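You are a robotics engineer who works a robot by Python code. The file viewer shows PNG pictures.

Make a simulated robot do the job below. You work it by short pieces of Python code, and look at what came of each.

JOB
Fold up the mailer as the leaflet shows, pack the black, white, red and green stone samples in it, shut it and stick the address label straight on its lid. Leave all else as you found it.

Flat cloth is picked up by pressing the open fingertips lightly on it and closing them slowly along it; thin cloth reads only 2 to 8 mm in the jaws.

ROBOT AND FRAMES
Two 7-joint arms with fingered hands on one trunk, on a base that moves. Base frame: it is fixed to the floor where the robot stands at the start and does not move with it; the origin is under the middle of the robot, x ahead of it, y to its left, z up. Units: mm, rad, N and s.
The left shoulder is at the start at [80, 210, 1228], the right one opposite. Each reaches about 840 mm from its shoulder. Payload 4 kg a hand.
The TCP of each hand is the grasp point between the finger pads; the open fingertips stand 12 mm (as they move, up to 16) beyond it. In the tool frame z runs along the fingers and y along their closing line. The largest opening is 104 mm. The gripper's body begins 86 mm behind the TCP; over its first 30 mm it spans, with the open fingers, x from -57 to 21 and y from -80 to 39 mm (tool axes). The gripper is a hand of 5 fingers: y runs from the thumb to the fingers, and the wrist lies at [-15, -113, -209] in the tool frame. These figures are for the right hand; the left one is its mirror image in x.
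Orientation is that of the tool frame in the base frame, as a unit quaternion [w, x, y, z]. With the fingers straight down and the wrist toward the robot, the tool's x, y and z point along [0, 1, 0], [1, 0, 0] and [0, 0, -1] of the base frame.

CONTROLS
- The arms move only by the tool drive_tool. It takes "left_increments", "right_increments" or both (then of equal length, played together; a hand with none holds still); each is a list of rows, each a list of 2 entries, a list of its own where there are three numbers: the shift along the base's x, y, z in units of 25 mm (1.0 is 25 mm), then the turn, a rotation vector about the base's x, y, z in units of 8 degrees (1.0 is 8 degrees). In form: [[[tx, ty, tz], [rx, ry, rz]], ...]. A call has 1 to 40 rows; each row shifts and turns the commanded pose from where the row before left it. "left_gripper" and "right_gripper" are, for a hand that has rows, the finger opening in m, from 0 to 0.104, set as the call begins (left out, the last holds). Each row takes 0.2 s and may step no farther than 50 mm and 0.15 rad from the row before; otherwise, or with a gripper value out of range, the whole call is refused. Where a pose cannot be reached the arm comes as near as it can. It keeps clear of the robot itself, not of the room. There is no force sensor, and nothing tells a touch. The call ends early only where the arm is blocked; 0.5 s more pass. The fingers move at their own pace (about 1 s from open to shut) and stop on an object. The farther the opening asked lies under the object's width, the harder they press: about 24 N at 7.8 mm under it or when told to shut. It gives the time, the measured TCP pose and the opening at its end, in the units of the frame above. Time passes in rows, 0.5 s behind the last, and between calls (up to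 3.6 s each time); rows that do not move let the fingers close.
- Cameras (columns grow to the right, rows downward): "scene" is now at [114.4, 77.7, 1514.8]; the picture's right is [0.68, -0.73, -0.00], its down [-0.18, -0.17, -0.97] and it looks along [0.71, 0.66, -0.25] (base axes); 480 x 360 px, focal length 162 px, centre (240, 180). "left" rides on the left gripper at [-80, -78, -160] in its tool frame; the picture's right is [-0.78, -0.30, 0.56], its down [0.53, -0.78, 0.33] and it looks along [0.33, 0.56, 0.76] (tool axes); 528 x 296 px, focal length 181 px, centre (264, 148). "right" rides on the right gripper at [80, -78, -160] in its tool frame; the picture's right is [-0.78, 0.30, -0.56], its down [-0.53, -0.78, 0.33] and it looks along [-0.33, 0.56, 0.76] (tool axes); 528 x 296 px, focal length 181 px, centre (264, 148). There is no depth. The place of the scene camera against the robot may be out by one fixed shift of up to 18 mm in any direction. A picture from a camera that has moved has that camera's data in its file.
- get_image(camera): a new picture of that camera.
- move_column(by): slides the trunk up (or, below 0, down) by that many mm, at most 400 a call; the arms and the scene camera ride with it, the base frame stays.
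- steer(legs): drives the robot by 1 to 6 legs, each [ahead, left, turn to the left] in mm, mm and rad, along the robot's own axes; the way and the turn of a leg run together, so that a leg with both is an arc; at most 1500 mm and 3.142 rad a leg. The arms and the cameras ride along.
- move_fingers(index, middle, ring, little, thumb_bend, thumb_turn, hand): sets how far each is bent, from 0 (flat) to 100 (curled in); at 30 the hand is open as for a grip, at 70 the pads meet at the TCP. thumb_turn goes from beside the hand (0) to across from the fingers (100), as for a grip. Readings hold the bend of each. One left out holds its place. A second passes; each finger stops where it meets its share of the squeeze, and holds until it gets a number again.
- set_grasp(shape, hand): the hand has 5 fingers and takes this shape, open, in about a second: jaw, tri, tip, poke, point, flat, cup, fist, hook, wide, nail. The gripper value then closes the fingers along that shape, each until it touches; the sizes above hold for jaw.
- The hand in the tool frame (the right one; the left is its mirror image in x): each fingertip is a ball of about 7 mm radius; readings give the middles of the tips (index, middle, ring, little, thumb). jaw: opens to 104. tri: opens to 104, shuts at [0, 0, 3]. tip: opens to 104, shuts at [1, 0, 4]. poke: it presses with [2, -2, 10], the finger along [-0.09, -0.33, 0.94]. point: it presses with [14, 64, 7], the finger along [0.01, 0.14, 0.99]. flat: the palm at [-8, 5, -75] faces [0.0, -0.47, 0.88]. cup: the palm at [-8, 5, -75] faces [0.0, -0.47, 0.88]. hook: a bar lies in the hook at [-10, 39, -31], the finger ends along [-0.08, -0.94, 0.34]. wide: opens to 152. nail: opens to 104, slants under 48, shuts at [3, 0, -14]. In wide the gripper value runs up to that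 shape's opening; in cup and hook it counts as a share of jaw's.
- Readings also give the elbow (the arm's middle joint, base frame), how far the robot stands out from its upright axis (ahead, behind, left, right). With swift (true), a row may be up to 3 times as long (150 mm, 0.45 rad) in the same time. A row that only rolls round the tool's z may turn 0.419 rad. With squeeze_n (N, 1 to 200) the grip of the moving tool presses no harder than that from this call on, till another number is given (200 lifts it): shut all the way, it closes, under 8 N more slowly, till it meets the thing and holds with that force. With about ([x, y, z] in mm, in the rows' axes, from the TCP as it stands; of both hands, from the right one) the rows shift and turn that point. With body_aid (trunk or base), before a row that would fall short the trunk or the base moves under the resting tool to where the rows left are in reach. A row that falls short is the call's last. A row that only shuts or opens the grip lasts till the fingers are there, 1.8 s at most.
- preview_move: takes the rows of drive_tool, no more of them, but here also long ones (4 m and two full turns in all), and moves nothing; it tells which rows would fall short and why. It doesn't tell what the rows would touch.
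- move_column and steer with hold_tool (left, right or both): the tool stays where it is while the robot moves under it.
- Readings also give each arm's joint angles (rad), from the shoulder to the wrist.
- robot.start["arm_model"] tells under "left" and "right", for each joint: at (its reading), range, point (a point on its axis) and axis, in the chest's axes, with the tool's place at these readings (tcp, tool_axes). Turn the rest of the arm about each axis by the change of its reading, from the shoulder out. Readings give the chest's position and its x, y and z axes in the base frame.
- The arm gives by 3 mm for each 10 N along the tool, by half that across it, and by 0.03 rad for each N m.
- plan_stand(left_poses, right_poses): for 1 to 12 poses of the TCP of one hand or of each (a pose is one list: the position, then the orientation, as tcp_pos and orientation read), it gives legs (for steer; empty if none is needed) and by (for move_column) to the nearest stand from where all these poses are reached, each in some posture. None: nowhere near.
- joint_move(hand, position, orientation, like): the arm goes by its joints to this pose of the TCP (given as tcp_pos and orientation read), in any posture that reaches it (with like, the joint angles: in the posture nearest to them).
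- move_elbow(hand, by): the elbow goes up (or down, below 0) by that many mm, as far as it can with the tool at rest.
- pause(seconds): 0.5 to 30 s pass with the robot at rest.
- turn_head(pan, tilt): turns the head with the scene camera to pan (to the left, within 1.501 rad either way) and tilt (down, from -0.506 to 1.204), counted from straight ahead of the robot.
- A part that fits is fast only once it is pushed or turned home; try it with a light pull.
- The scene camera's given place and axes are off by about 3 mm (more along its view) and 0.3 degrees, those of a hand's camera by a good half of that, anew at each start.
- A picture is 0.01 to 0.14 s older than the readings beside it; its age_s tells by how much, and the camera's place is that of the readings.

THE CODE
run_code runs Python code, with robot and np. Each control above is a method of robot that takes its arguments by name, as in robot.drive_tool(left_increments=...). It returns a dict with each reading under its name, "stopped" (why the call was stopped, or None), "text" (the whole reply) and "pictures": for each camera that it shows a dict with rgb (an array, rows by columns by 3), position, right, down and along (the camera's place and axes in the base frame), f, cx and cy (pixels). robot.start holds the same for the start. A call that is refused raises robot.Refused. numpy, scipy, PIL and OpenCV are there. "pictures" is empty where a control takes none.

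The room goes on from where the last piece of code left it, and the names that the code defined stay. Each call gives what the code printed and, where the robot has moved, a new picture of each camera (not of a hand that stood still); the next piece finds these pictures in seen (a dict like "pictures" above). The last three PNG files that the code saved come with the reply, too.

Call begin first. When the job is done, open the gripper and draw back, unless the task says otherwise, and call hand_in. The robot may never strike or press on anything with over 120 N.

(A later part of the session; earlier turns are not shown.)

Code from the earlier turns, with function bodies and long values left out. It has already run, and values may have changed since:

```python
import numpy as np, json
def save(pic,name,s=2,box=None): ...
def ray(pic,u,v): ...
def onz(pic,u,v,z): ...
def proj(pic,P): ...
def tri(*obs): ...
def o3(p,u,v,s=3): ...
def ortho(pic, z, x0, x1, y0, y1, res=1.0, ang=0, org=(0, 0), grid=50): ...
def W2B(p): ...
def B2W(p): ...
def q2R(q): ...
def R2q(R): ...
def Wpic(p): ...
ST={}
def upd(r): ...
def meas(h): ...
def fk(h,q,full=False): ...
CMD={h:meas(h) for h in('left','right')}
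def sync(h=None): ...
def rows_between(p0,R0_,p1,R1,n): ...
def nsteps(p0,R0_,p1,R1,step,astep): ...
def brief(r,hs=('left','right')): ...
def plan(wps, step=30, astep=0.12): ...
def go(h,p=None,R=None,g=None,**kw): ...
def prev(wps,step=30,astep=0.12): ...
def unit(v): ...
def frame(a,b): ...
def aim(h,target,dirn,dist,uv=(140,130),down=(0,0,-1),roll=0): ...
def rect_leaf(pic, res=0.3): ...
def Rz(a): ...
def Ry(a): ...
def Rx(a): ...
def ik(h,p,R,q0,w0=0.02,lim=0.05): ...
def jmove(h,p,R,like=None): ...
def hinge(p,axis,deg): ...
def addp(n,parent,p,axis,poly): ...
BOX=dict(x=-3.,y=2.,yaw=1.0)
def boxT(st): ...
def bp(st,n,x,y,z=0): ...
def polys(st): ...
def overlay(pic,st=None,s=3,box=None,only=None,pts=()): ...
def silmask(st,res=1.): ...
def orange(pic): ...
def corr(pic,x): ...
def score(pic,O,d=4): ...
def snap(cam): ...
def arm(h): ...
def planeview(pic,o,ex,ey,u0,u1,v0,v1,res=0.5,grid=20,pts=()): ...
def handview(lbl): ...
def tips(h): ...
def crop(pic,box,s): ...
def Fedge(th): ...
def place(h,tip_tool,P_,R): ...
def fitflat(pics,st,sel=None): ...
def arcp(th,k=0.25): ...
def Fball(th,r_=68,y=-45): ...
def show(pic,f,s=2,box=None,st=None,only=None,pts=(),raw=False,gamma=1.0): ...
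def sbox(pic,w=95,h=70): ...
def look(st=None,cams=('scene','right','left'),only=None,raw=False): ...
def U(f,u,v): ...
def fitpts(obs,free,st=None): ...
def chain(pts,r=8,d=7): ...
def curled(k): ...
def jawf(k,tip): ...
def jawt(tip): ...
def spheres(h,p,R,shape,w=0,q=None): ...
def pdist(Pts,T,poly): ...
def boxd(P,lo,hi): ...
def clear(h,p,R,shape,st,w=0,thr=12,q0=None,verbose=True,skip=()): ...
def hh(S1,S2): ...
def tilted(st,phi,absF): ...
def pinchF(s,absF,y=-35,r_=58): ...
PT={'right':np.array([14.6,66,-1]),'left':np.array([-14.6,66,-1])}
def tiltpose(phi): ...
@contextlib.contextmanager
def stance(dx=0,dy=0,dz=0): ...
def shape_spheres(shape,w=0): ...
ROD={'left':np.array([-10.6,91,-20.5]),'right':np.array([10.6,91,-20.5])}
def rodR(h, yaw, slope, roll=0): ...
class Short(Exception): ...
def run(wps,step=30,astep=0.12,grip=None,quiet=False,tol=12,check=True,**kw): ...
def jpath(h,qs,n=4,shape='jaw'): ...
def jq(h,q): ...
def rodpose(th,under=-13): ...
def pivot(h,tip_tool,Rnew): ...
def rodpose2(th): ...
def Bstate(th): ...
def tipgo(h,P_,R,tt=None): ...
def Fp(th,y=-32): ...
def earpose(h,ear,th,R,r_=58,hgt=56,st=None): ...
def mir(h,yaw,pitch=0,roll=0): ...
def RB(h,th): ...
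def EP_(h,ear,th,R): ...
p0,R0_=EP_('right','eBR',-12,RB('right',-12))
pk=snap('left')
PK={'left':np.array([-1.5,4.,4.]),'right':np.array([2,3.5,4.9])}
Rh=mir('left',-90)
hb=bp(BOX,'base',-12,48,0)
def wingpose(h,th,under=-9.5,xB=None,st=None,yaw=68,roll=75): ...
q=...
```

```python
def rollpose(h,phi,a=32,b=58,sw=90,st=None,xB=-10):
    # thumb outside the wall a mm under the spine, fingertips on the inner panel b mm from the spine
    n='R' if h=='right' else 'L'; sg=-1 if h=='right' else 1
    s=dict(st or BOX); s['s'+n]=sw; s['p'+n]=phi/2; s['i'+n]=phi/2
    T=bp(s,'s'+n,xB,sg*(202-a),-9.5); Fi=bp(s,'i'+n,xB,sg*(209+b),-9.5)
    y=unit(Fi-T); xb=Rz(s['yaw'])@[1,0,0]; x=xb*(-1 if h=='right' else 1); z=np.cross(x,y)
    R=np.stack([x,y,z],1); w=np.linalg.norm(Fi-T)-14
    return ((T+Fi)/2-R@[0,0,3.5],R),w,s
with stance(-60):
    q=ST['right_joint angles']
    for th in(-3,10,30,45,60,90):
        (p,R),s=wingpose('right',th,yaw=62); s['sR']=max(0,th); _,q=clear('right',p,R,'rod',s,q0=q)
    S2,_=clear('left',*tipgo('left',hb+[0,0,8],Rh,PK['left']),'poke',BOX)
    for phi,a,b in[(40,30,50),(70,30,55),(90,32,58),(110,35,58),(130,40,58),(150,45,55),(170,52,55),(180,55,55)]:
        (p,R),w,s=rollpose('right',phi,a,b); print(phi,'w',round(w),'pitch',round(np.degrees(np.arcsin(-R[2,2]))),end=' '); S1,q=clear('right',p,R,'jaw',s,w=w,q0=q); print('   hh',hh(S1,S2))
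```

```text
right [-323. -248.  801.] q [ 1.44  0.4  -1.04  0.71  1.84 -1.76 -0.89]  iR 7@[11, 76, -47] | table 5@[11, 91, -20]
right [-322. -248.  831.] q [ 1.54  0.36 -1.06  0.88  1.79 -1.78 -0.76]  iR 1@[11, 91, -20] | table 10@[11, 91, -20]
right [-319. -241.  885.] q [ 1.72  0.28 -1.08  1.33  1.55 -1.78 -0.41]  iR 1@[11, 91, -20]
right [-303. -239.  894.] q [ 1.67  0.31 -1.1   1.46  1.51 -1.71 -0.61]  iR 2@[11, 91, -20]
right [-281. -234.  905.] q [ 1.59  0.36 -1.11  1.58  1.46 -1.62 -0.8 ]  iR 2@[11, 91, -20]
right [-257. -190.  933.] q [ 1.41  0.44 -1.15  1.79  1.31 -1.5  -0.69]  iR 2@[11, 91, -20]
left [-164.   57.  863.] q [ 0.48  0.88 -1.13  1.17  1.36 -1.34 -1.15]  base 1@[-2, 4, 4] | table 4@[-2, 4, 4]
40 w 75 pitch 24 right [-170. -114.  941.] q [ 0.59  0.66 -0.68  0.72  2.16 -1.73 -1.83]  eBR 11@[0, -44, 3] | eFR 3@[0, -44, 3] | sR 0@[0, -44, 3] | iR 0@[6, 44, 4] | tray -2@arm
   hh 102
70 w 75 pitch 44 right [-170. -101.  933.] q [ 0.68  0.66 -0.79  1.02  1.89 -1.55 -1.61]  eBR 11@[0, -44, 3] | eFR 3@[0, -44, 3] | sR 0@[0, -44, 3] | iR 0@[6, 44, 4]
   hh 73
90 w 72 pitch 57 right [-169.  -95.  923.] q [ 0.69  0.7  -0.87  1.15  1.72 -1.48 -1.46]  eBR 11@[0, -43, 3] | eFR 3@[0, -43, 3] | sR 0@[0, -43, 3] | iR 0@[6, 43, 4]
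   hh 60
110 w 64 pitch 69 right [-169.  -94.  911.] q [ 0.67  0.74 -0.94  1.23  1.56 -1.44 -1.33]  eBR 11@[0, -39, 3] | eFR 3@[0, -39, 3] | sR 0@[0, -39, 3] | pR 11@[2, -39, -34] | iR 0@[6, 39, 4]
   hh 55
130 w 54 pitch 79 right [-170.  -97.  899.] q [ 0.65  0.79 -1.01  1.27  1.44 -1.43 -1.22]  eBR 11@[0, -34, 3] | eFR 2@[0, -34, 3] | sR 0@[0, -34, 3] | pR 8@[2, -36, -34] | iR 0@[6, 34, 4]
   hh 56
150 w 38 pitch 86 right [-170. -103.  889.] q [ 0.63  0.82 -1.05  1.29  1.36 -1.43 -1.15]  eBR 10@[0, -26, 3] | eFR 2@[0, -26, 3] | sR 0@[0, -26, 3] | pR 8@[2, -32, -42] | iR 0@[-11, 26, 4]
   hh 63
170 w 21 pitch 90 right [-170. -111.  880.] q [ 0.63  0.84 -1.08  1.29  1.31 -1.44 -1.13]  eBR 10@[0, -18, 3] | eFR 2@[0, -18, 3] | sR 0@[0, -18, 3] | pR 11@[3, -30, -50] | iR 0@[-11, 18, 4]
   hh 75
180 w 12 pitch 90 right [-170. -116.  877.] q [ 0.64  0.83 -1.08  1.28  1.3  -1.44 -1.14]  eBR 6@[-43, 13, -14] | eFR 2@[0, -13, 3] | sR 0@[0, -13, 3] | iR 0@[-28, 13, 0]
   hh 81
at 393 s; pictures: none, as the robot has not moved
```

```python
p,R=CMD['left']
run({'left':[(p+[0,0,25],None),(p+[0,30,130],None)]},quiet=True)
r=upd(robot.steer(legs=[[-60,0,0]])); sync(); print(B2W(ST['chest position']))
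upd(robot.set_grasp(shape='poke',hand='left')); PK['left']=np.array(ST['left_fingertips'][0])
upd(robot.move_fingers(index=0,hand='right')); upd(robot.pause(seconds=0.5)); ROD['right']=np.array(ST['right_fingertips'][0]); print(PK,ROD)
run({'left':[tipgo('left',hb+[0,0,130],Rh,PK['left']),tipgo('left',hb+[0,0,20],Rh,PK['left'])]},quiet=True)
go('left',*tipgo('left',hb+[0,0,2],Rh,PK['left']),step=5); print(tips('left')[0])
(p,R),s=wingpose('right',0,under=-14,yaw=62); back=Rz(BOX['yaw'])@np.array([-30,0,0])
run({'right':[(p+back*1.3+[0,0,110],R),(p+back,R)]},step=25)
P=look()
```

```text
[-665.011    1.717 1238.8  ]
{'left': array([-0.6, 12. ,  5.6]), 'right': array([2. , 3.5, 4.9])} {'left': array([-12.1,  93.3, -21.3]), 'right': array([ 10.7,  85.8, -13. ])}
t=404.7 stopped=None
 left p=[-163.3   65.8  859.9] err=[0.9 1.2 1.3] aerr=[ 0.2 -0.  -0. ] w=0.0 q=[ 0.53  0.88 -1.18  1.21  1.38 -1.32 -1.15]
[-167.699   82.904  865.065]
t=409.0 stopped=None
 right p=[-343.1 -255.4  808. ] err=[ 1.5 -1.7  0.1] aerr=[-0.   0.   0.2] w=50.8 q=[ 1.54  0.34 -0.96  0.79  1.69 -1.86 -0.85]
at 409 s; pictures: scene, right, left, a.png, b.png, c.png
```

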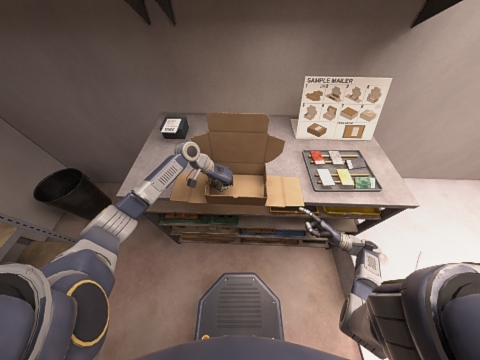

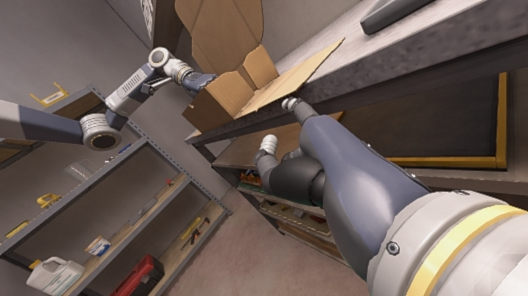

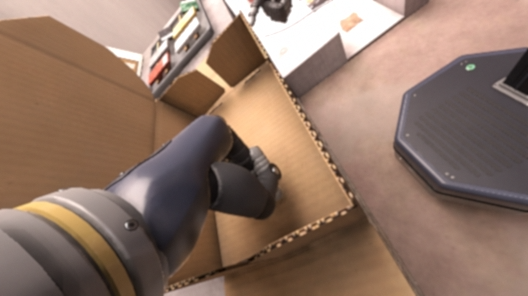

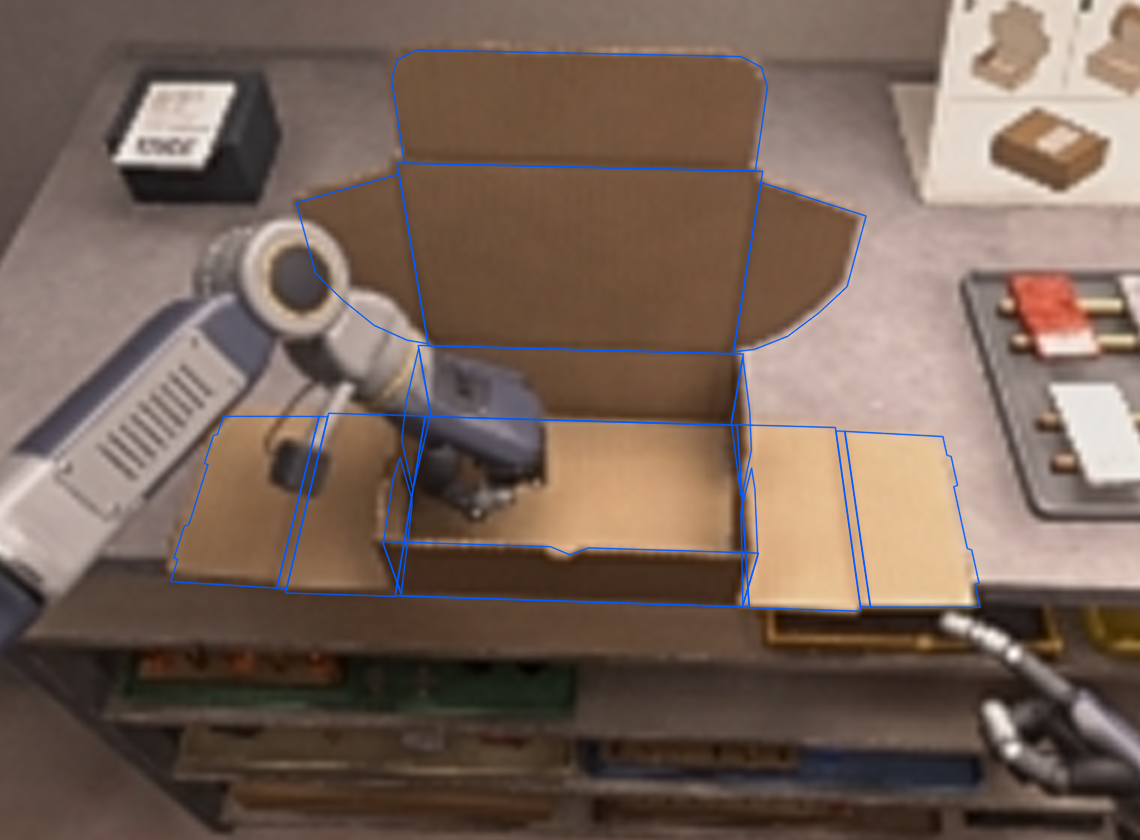

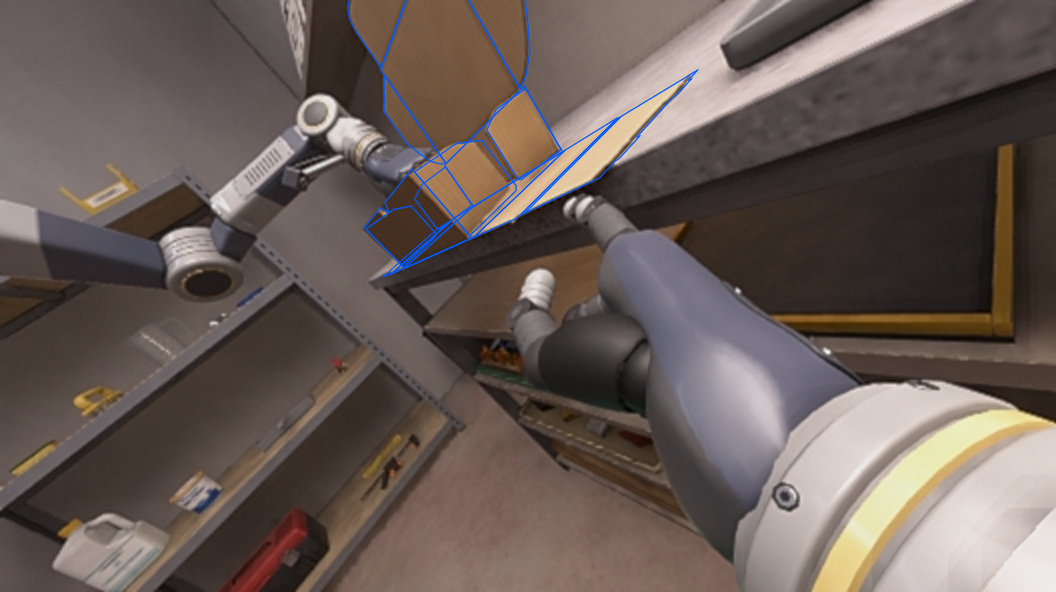

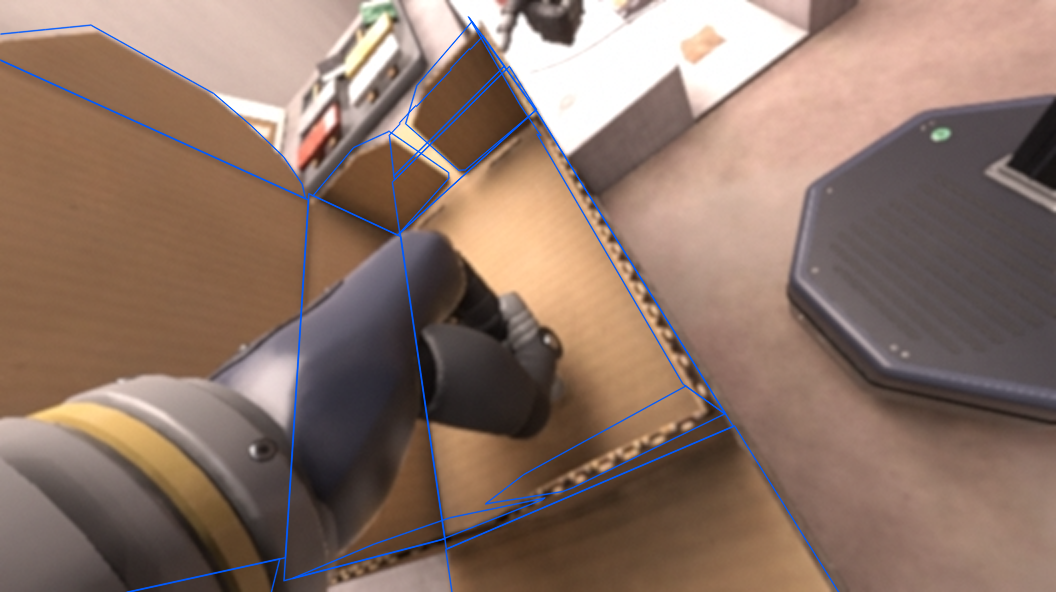

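```python
upd(robot.pause(seconds=0.5))
for h in('left','right'): print(h,ST[h+'_fingertips'],ST[h+'_bend'],ST[h+'_shape'],np.round(tips(h)[0],1))
```

```text
left [[-5.1, -16.9, -5.1], [9.0, -4.0, -47.3], [24.9, -7.0, -55.1], [37.1, -7.9, -62.3], [-15.0, 10.4, -41.1]] [76.0, 93.0, 95.0, 96.0, 100.0, 86.0] poke [-167.6   83.1  865.2]
right [[11.8, 94.9, -25.6], [-8.7, -7.1, -56.7], [-24.8, -9.7, -62.5], [-36.7, -10.4, -66.7], [18.6, 30.8, -27.3]] [1.0, 100.0, 100.0, 100.0, 98.0, 87.0] fingers [-250.  -257.9  842.1]
at 410 s; pictures: scene
```

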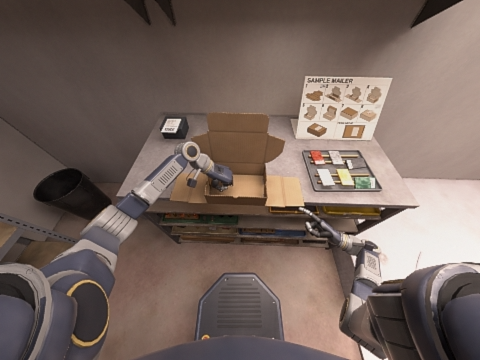

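```python
ROD['right']=np.array(ST['right_fingertips'][0])
go('left',CMD['left'][0]+[0,0,125],quiet=True)
def shape(h,s,**f):
    upd(robot.set_grasp(shape=s,hand=h))
    if f: upd(robot.move_fingers(hand=h,**f))
    upd(robot.pause(seconds=1.5)); return np.array(ST[h+'_fingertips'])
PT['left']=shape('left','point')[0]; print(PT)
hb=bp(BOX,'base',-18,12,0); clear('left',*tipgo('left',hb+[0,0,6],Rh),'point',BOX,thr=20)
run({'left':[tipgo('left',hb+[0,0,110],Rh),tipgo('left',hb+[0,0,20],Rh)]},quiet=True)
go('left',*tipgo('left',hb+[0,0,-4],Rh),step=5,tol=20); print(tips('left')[0])
(p,R),s=wingpose('right',0,under=-14,yaw=62)
run({'right':[(p+back,R),(p,R)]},step=8); print(tips('right')[0],bp(BOX,'iR',-75,-255))
run({'right':[wingpose('right',t,yaw=62)[0] for t in(0,4,8,14,20,27,35)]},step=10)
BOX['sR']=35; P=look()
```

```text
{'right': array([14.4, 62.9,  0.3]), 'left': array([-13.8,  59.5,   2.8])}
left [-157.   76.  860.] q [ 0.52  0.89 -1.15  1.16  1.39 -1.34 -1.19]  base 3@[-15, 66, -1] | table 5@[-15, 66, -1]
t=416.7 stopped=None
 left p=[-155.2   77.8  856.7] err=[1.3 2.  6.9] aerr=[-1.   0.   0.1] w=95.8 q=[ 0.53  0.89 -1.16  1.15  1.4  -1.33 -1.21]
[-171.7     15.873  860.333]
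t=418.4 stopped=None
 right p=[-323.3 -244.4  802.7] err=[ 2.   0.5 -0.2] aerr=[-0.1 -0.   0.3] w=50.8 q=[ 1.43  0.36 -0.93  0.74  1.74 -1.8  -0.87]
[-230.429 -246.748  836.831] [-240.913 -247.436  851.   ]
t=421.1 stopped=None
 right p=[-318.7 -235.5  886.5] err=[-1.7  1.5  0.3] aerr=[-0.2  0.4 -0.1] w=55.0 q=[ 1.68  0.22 -0.99  1.4   1.46 -1.82 -0.48]
at 421 s; pictures: scene, right, left, a.png, b.png, c.png
```

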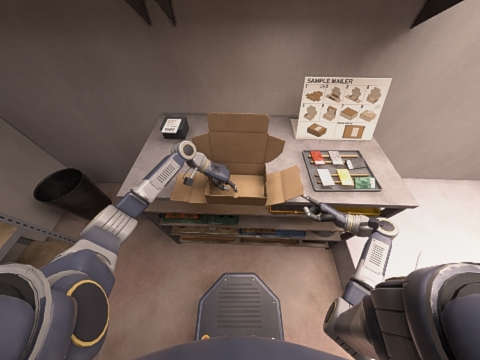

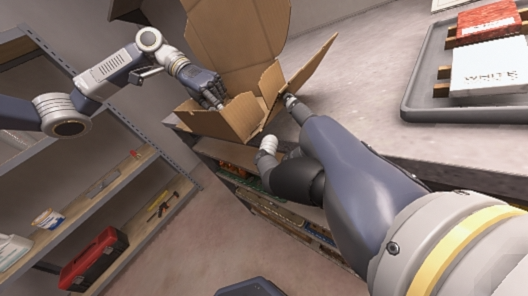

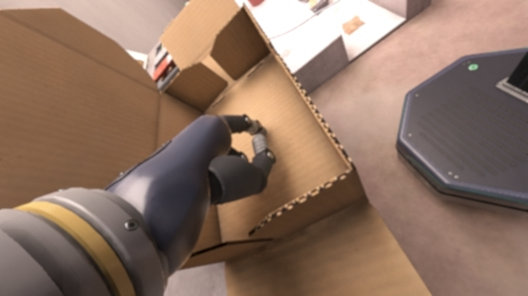

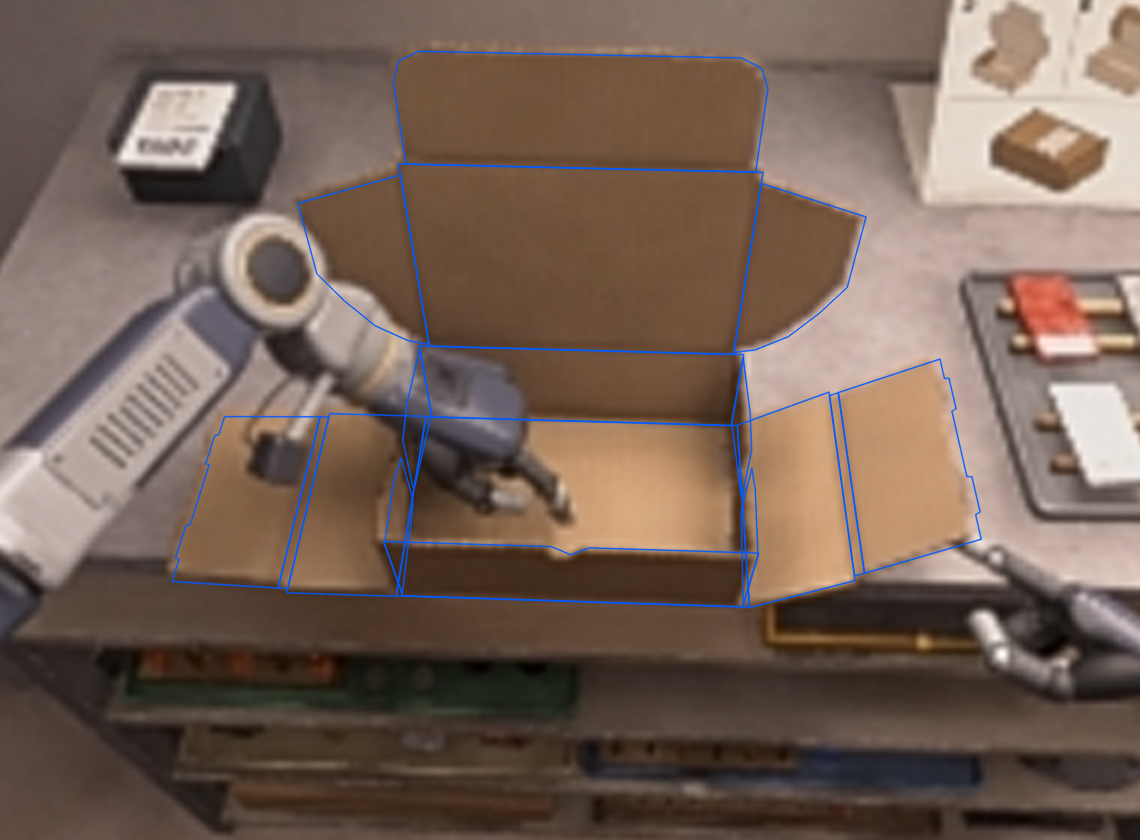

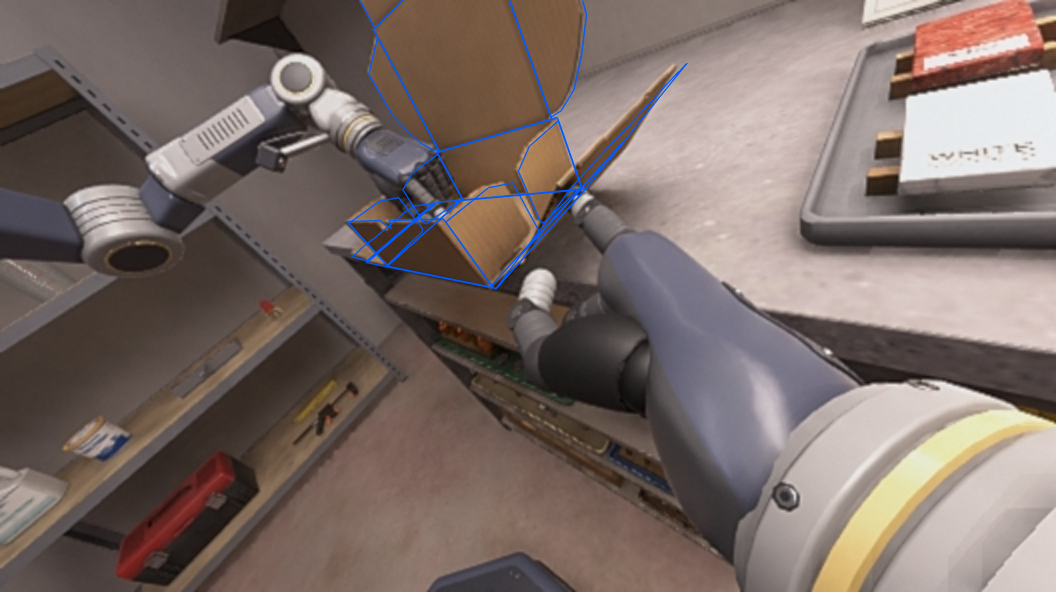

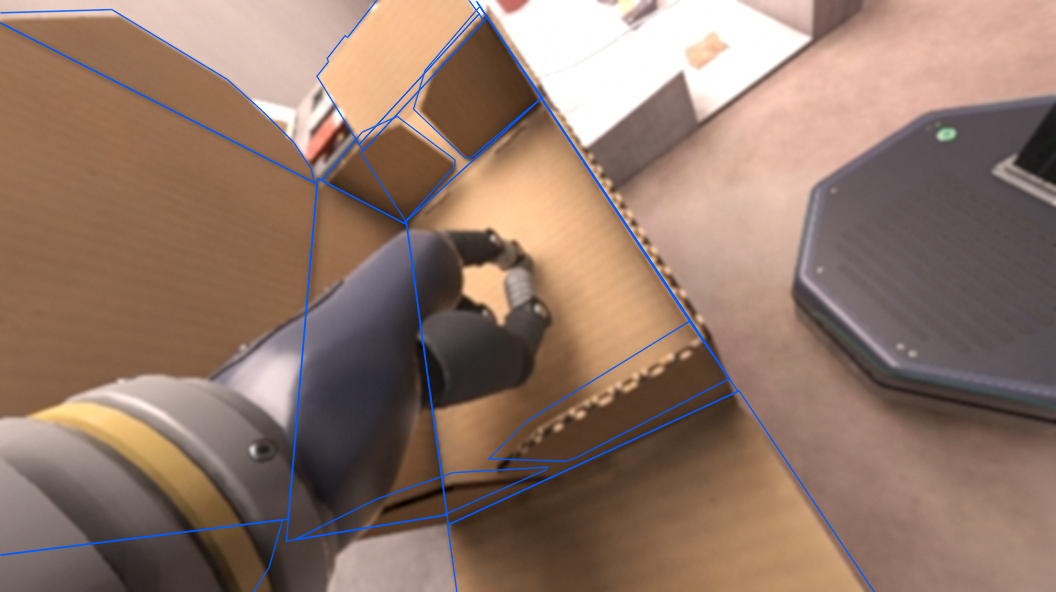

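```python
run({'right':[wingpose('right',t,yaw=62)[0] for t in(42,50,58,66,74,82,88)]},step=12)
BOX['sR']=88; P=look()
```

```text
t=424.8 stopped=None
 right p=[-257.9 -193.2  929.1] err=[ 1.2 -0.4  1.3] aerr=[-0.   0.1 -0.3] w=50.4 q=[ 1.4   0.37 -1.08  1.79  1.27 -1.56 -0.73]
at 425 s; pictures: scene, right, left, a.png, b.png, c.png
```

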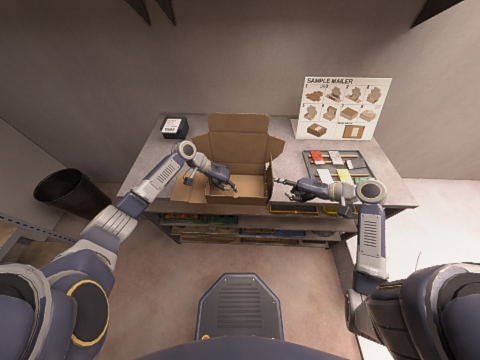

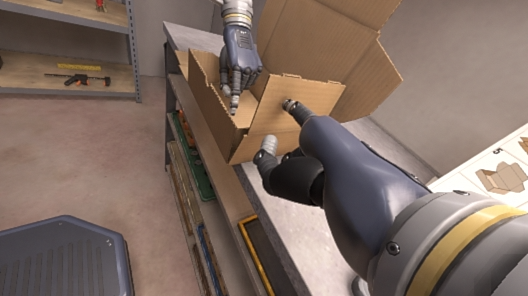

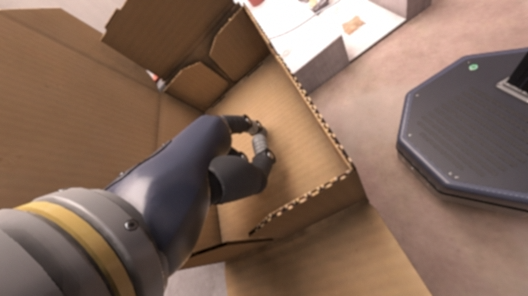

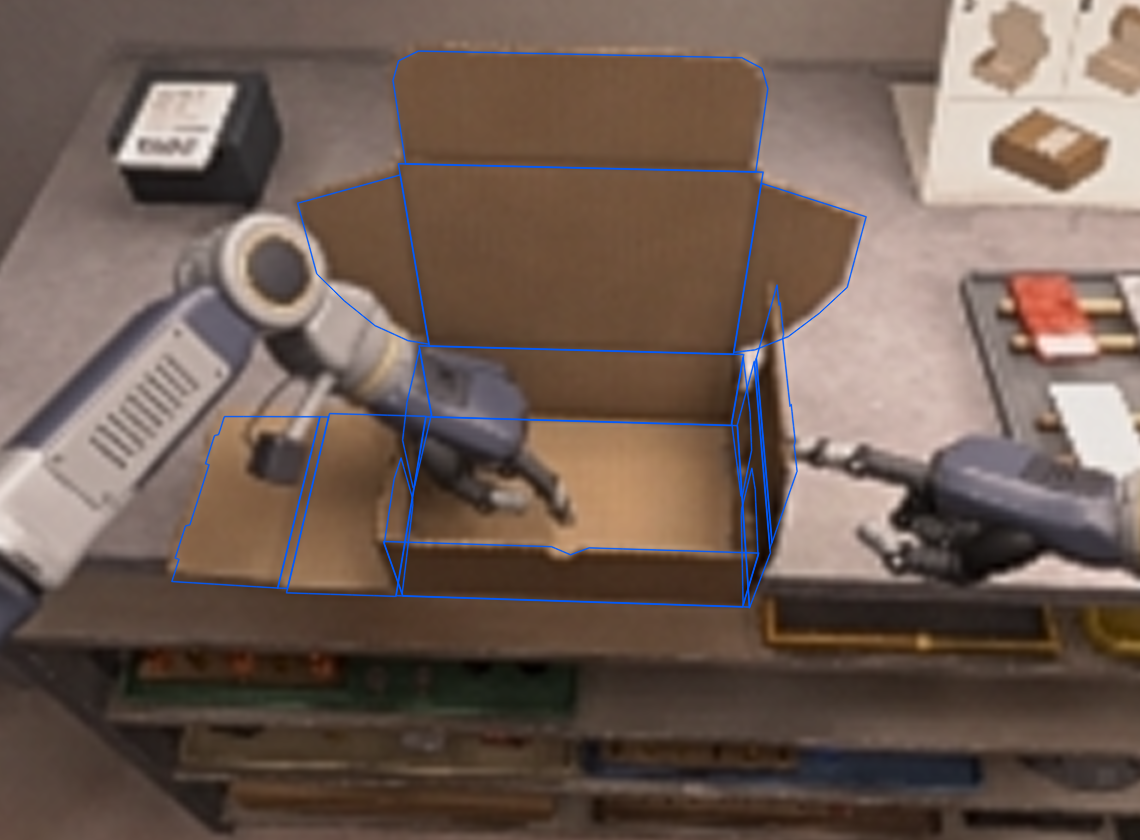

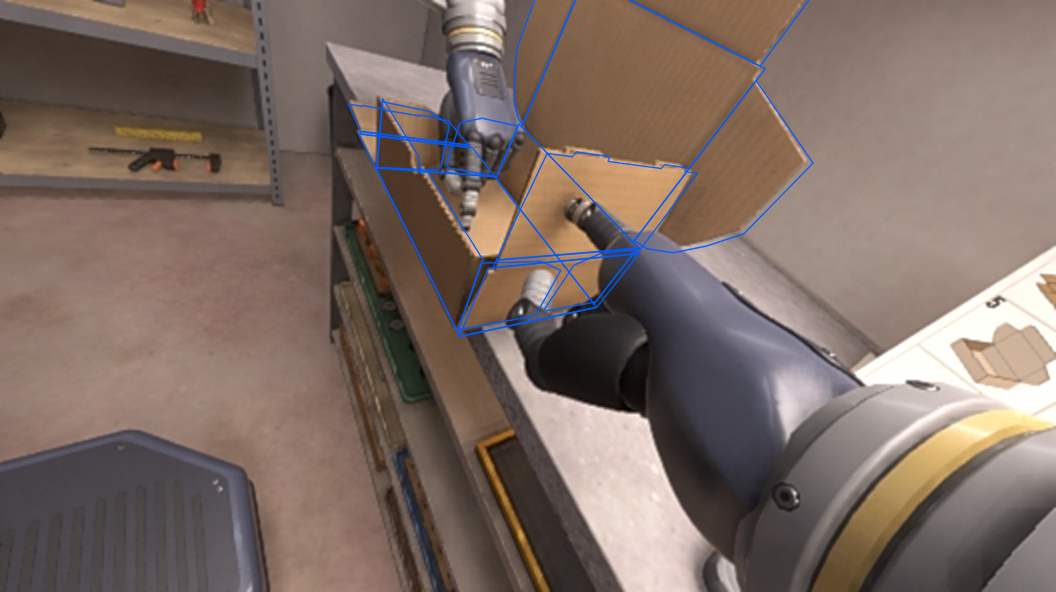

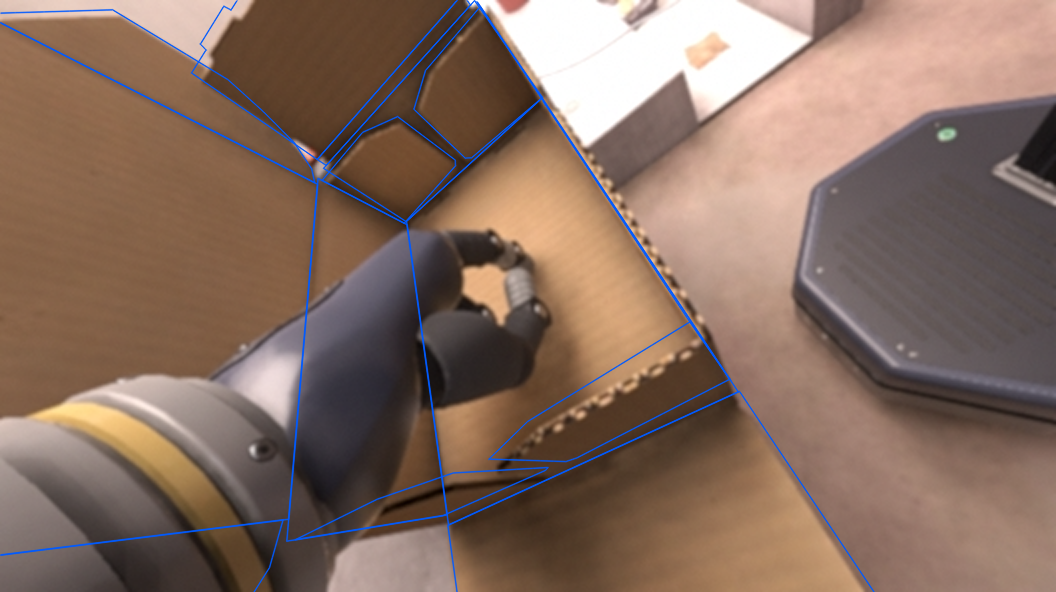

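```python
def spinepose(h,phi,b=52):
    n='R' if h=='right' else 'L'; sg=-1 if h=='right' else 1
    s=dict(BOX); s['s'+n]=90; s['p'+n]=phi/2; s['i'+n]=phi/2
    R=rodR(h,BOX['yaw']-sg*np.interp(phi,[0,60],[62,75]),np.interp(phi,[0,90,130],[30,45,60]),-sg*np.interp(phi,[0,60],[20,0]))
    return tipgo(h,bp(s,'i'+n,np.interp(phi,[0,60],[-40,-25]),sg*(209+b),-9.5),R,ROD[h]),s
q=ST['right_joint angles']
for phi in(0,30,60,90,110):
    (p,R),s=spinepose('right',phi); S1,q=clear('right',p,R,'rod',s,q0=q); print(hh(S1,spheres('left',*meas('left'),'point')[0]))
run({'right':[spinepose('right',t)[0] for t in(0,10,20,30,40,50,60,70,80,90)]},step=10)
BOX.update(sR=90,pR=45,iR=45); P=look()
```

```text
right [-259. -189.  935.] q [ 1.37  0.4  -1.08  1.8   1.28 -1.56 -0.69]  iR 1@[11, 91, -20]
157
right [-231. -177.  938.] q [ 1.15  0.58 -1.07  1.72  1.31 -1.51 -0.79]  iR -1@[11, 91, -20]
131
right [-199. -165.  930.] q [ 0.97  0.73 -1.07  1.59  1.33 -1.47 -0.96]  iR -4@[11, 91, -20]
102
right [-200. -155.  913.] q [ 0.92  0.73 -1.12  1.59  1.24 -1.46 -0.9 ]  eFR 7@[21, 21, -20] | sR 2@[21, 21, -20] | pR 2@[21, 21, -20] | iR -6@[11, 91, -20]
78
right [-201. -157.  906.] q [ 0.86  0.79 -1.15  1.58  1.16 -1.49 -0.81]  eFR 4@[21, 21, -20] | sR 0@[21, 21, -20] | pR 1@[-9, 31, -33] | iR -7@[11, 91, -20]
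71
t=428.3 stopped=None
 right p=[-200.3 -153.   912.8] err=[-0.5  1.7  0.2] aerr=[ 0.4 -0.1 -0.1] w=56.0 q=[ 0.94  0.73 -1.13  1.6   1.25 -1.45 -0.9 ]
at 429 s; pictures: scene, right, left, a.png, b.png, c.png
```

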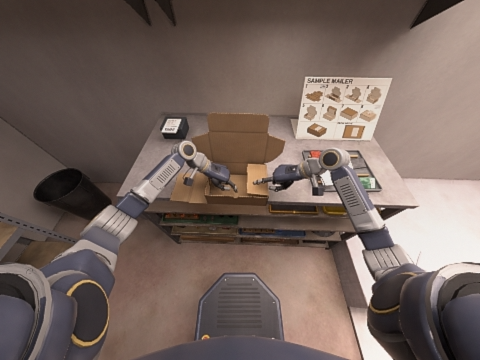

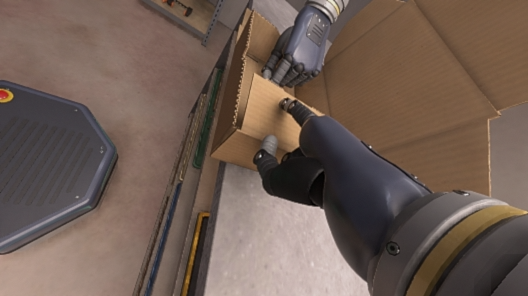

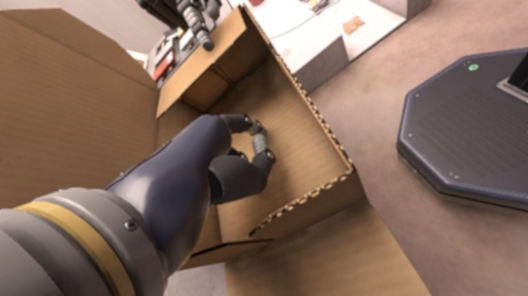

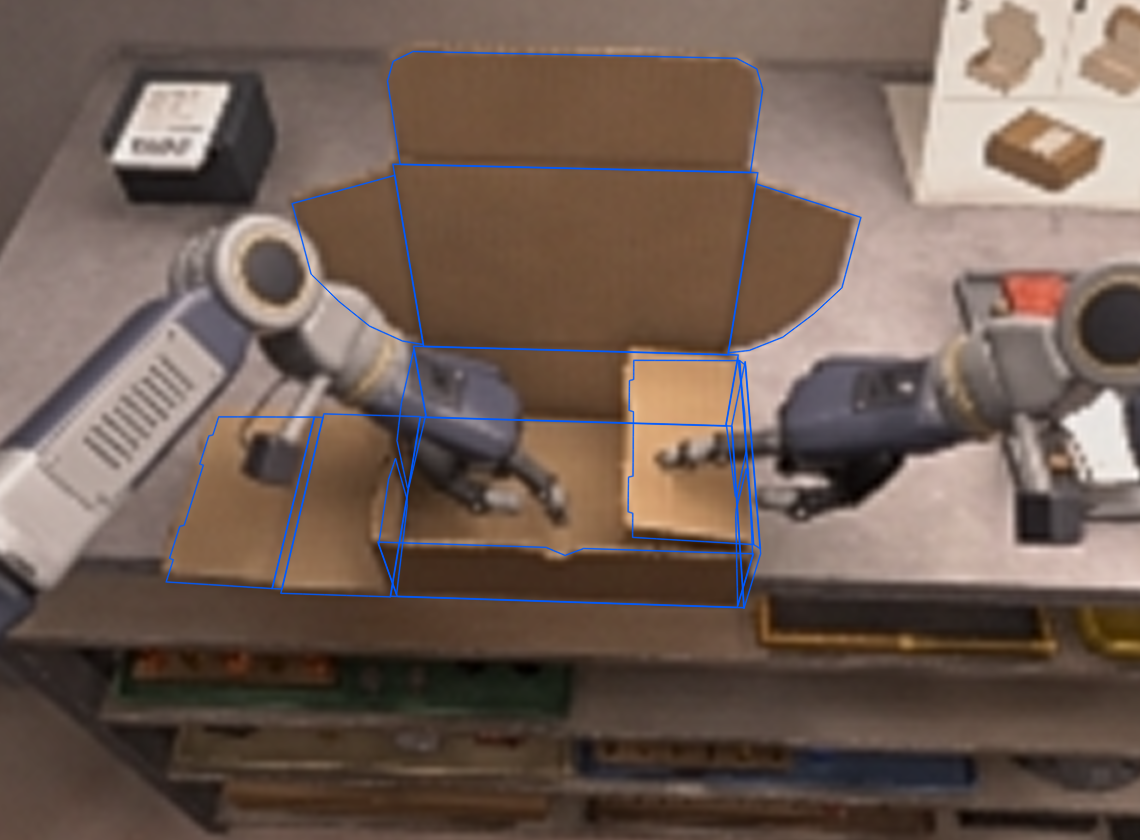

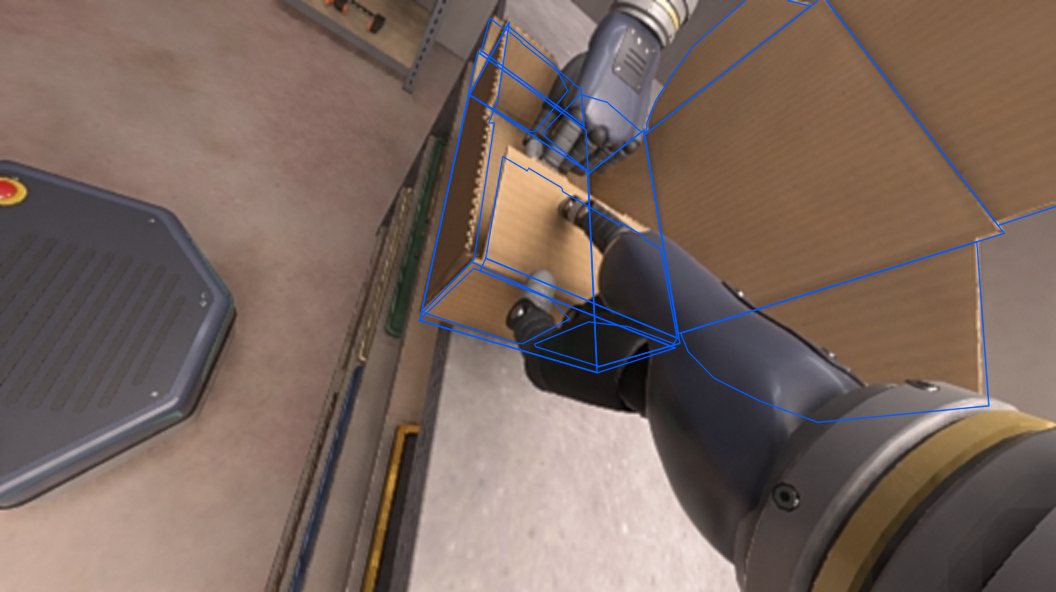

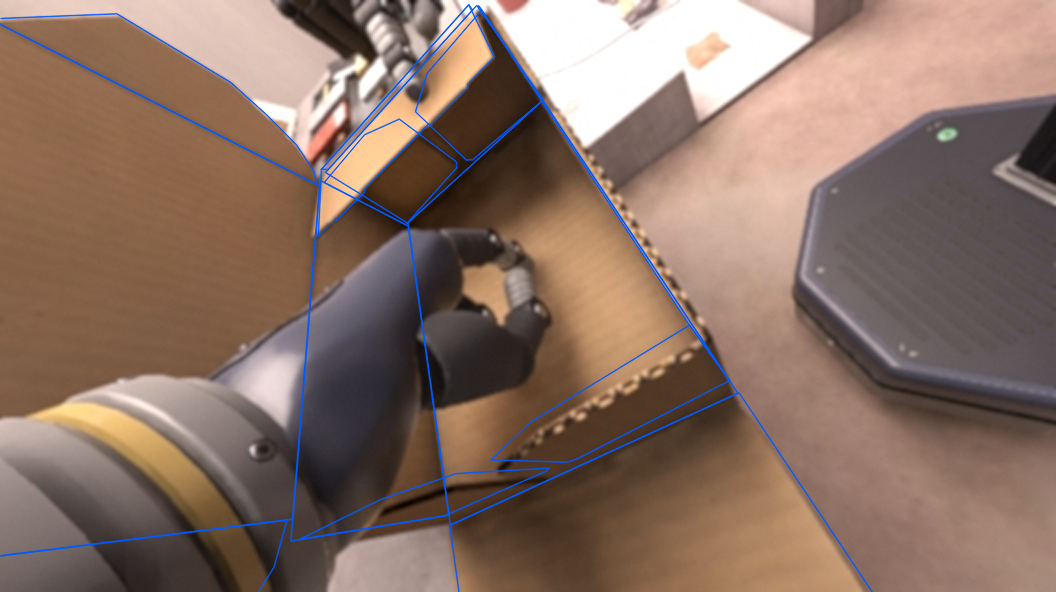

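```python
def backpose(h,sw,phi):
    n='R' if h=='right' else 'L'; sg=-1 if h=='right' else 1
    s=dict(BOX); s['s'+n]=sw; s['p'+n]=phi/2; s['i'+n]=phi/2
    R=rodR(h,BOX['yaw']-sg*75,35,0); return tipgo(h,bp(s,'i'+n,-25,sg*261,-11),R,ROD[h])
run({'right':[backpose('right',*a) for a in[(88,75),(80,60),(68,50),(55,42),(45,35)]]},step=12,quiet=True)
go('right',CMD['right'][0]+[0,-50,30],quiet=True)
BOX.update(sR=57,pR=27,iR=27); P=look()
```

```text
at 434 s; pictures: scene, right, a.png, b.png, c.png
```

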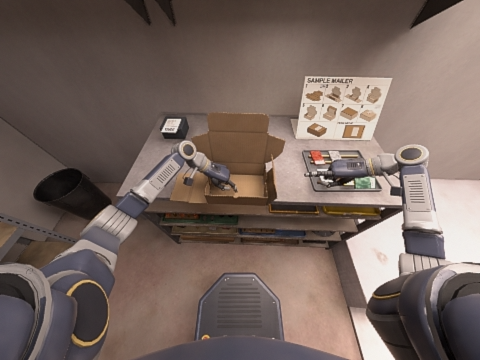

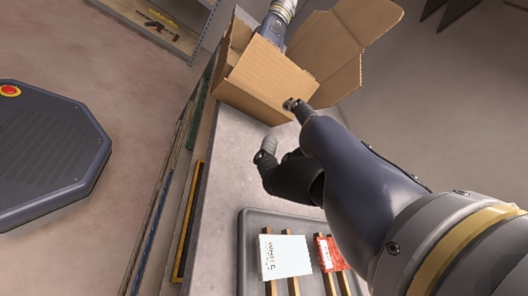

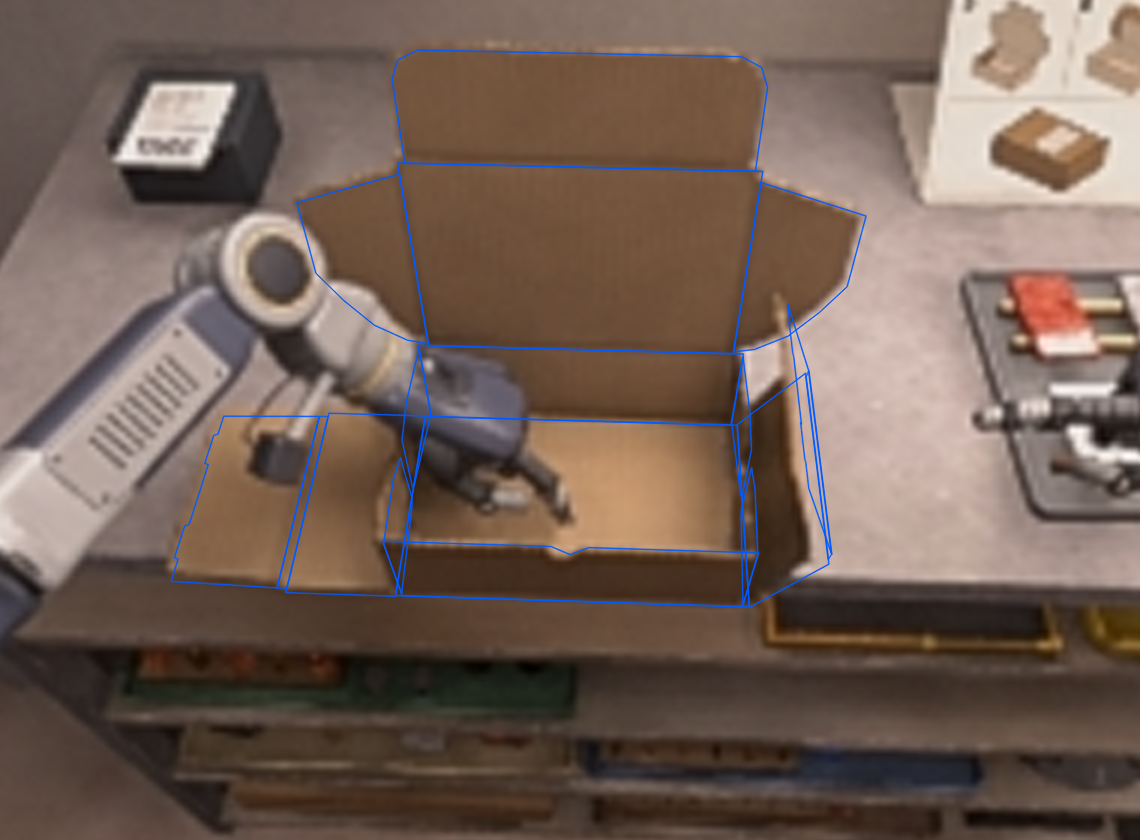

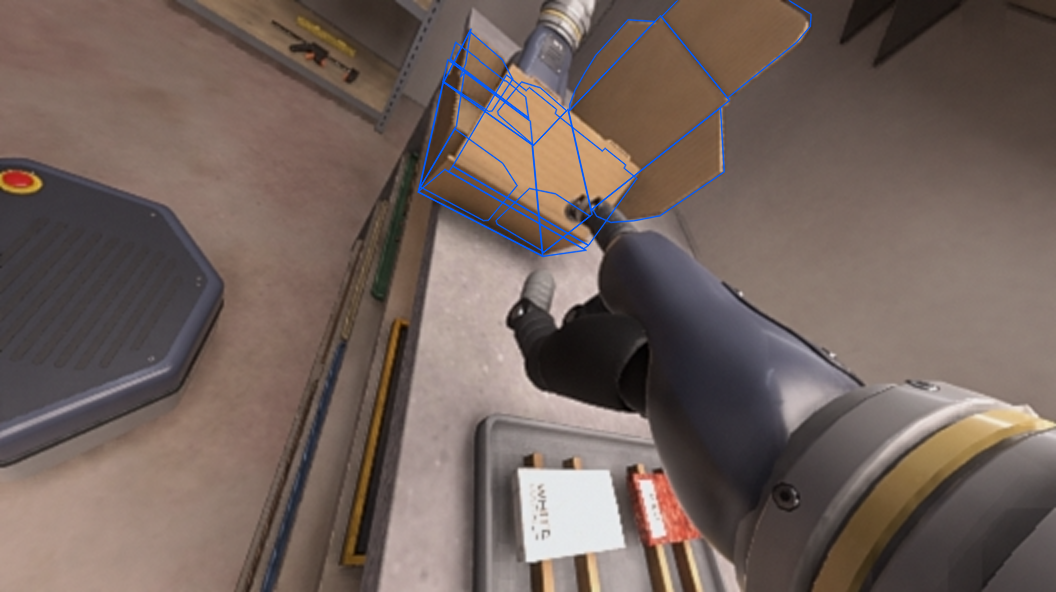

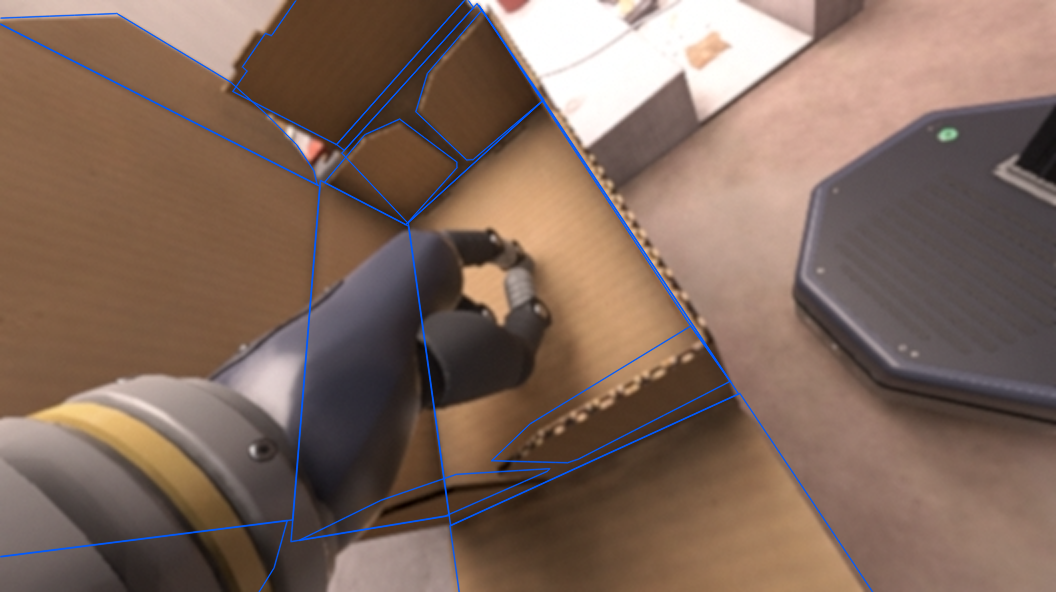

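```python
BOX.update(sR=66,pR=20,iR=20)
go('right',CMD['right'][0]+[0,0,40],quiet=True)
upd(robot.set_grasp(shape='jaw',hand='right'))
SEQ=[(70,30,55),(80,31,56),(90,32,58),(100,33,58),(110,35,58),(120,38,58),(130,40,58),(140,43,57),(150,45,55),(160,48,55),(170,52,55),(180,55,55)]
(p,R),w,s=rollpose('right',70,30,55); outw=Rz(BOX['yaw'])@np.array([0,-80,8.])
clear('right',p+outw,R,'jaw',BOX,w=w,thr=25)
run({'right':[(p+outw+[0,0,30],R),(p+outw,R)]},grip={'right':w},quiet=True)
go('right',p,R,step=10)
for a in SEQ[1:7]:
    (p,R),w,s=rollpose('right',*a); go('right',p,R,g=w,step=5,quiet=True); print(a,round(w),ST['right_grip_width'],np.round(meas('right')[0]-p,1))
BOX.update(s); P=look()
```

```text
right [-173. -181.  941.] q [ 0.8   0.75 -0.8   0.92  1.94 -1.72 -1.66]  iR -2@[-11, 44, 4]
t=439.7 stopped=None
 right p=[-169.6 -100.3  933.8] err=[0.1 0.3 0.9] aerr=[-0.2  0.1 -0. ] w=76.0 q=[ 0.72  0.66 -0.85  1.05  1.92 -1.53 -1.6 ]
(80, 31, 56) 73 75.7 [ 0.6 -0.8  1.8]
(90, 32, 58) 72 71.0 [0.7 0.8 0.4]
(100, 33, 58) 68 67.5 [0.4 1.8 0.5]
(110, 35, 58) 64 63.3 [1.  1.6 1.3]
(120, 38, 58) 60 58.9 [0.4 0.8 0.6]
(130, 40, 58) 54 53.4 [0.9 1.  1. ]
at 446 s; pictures: scene, right, a.png, b.png, c.png
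```

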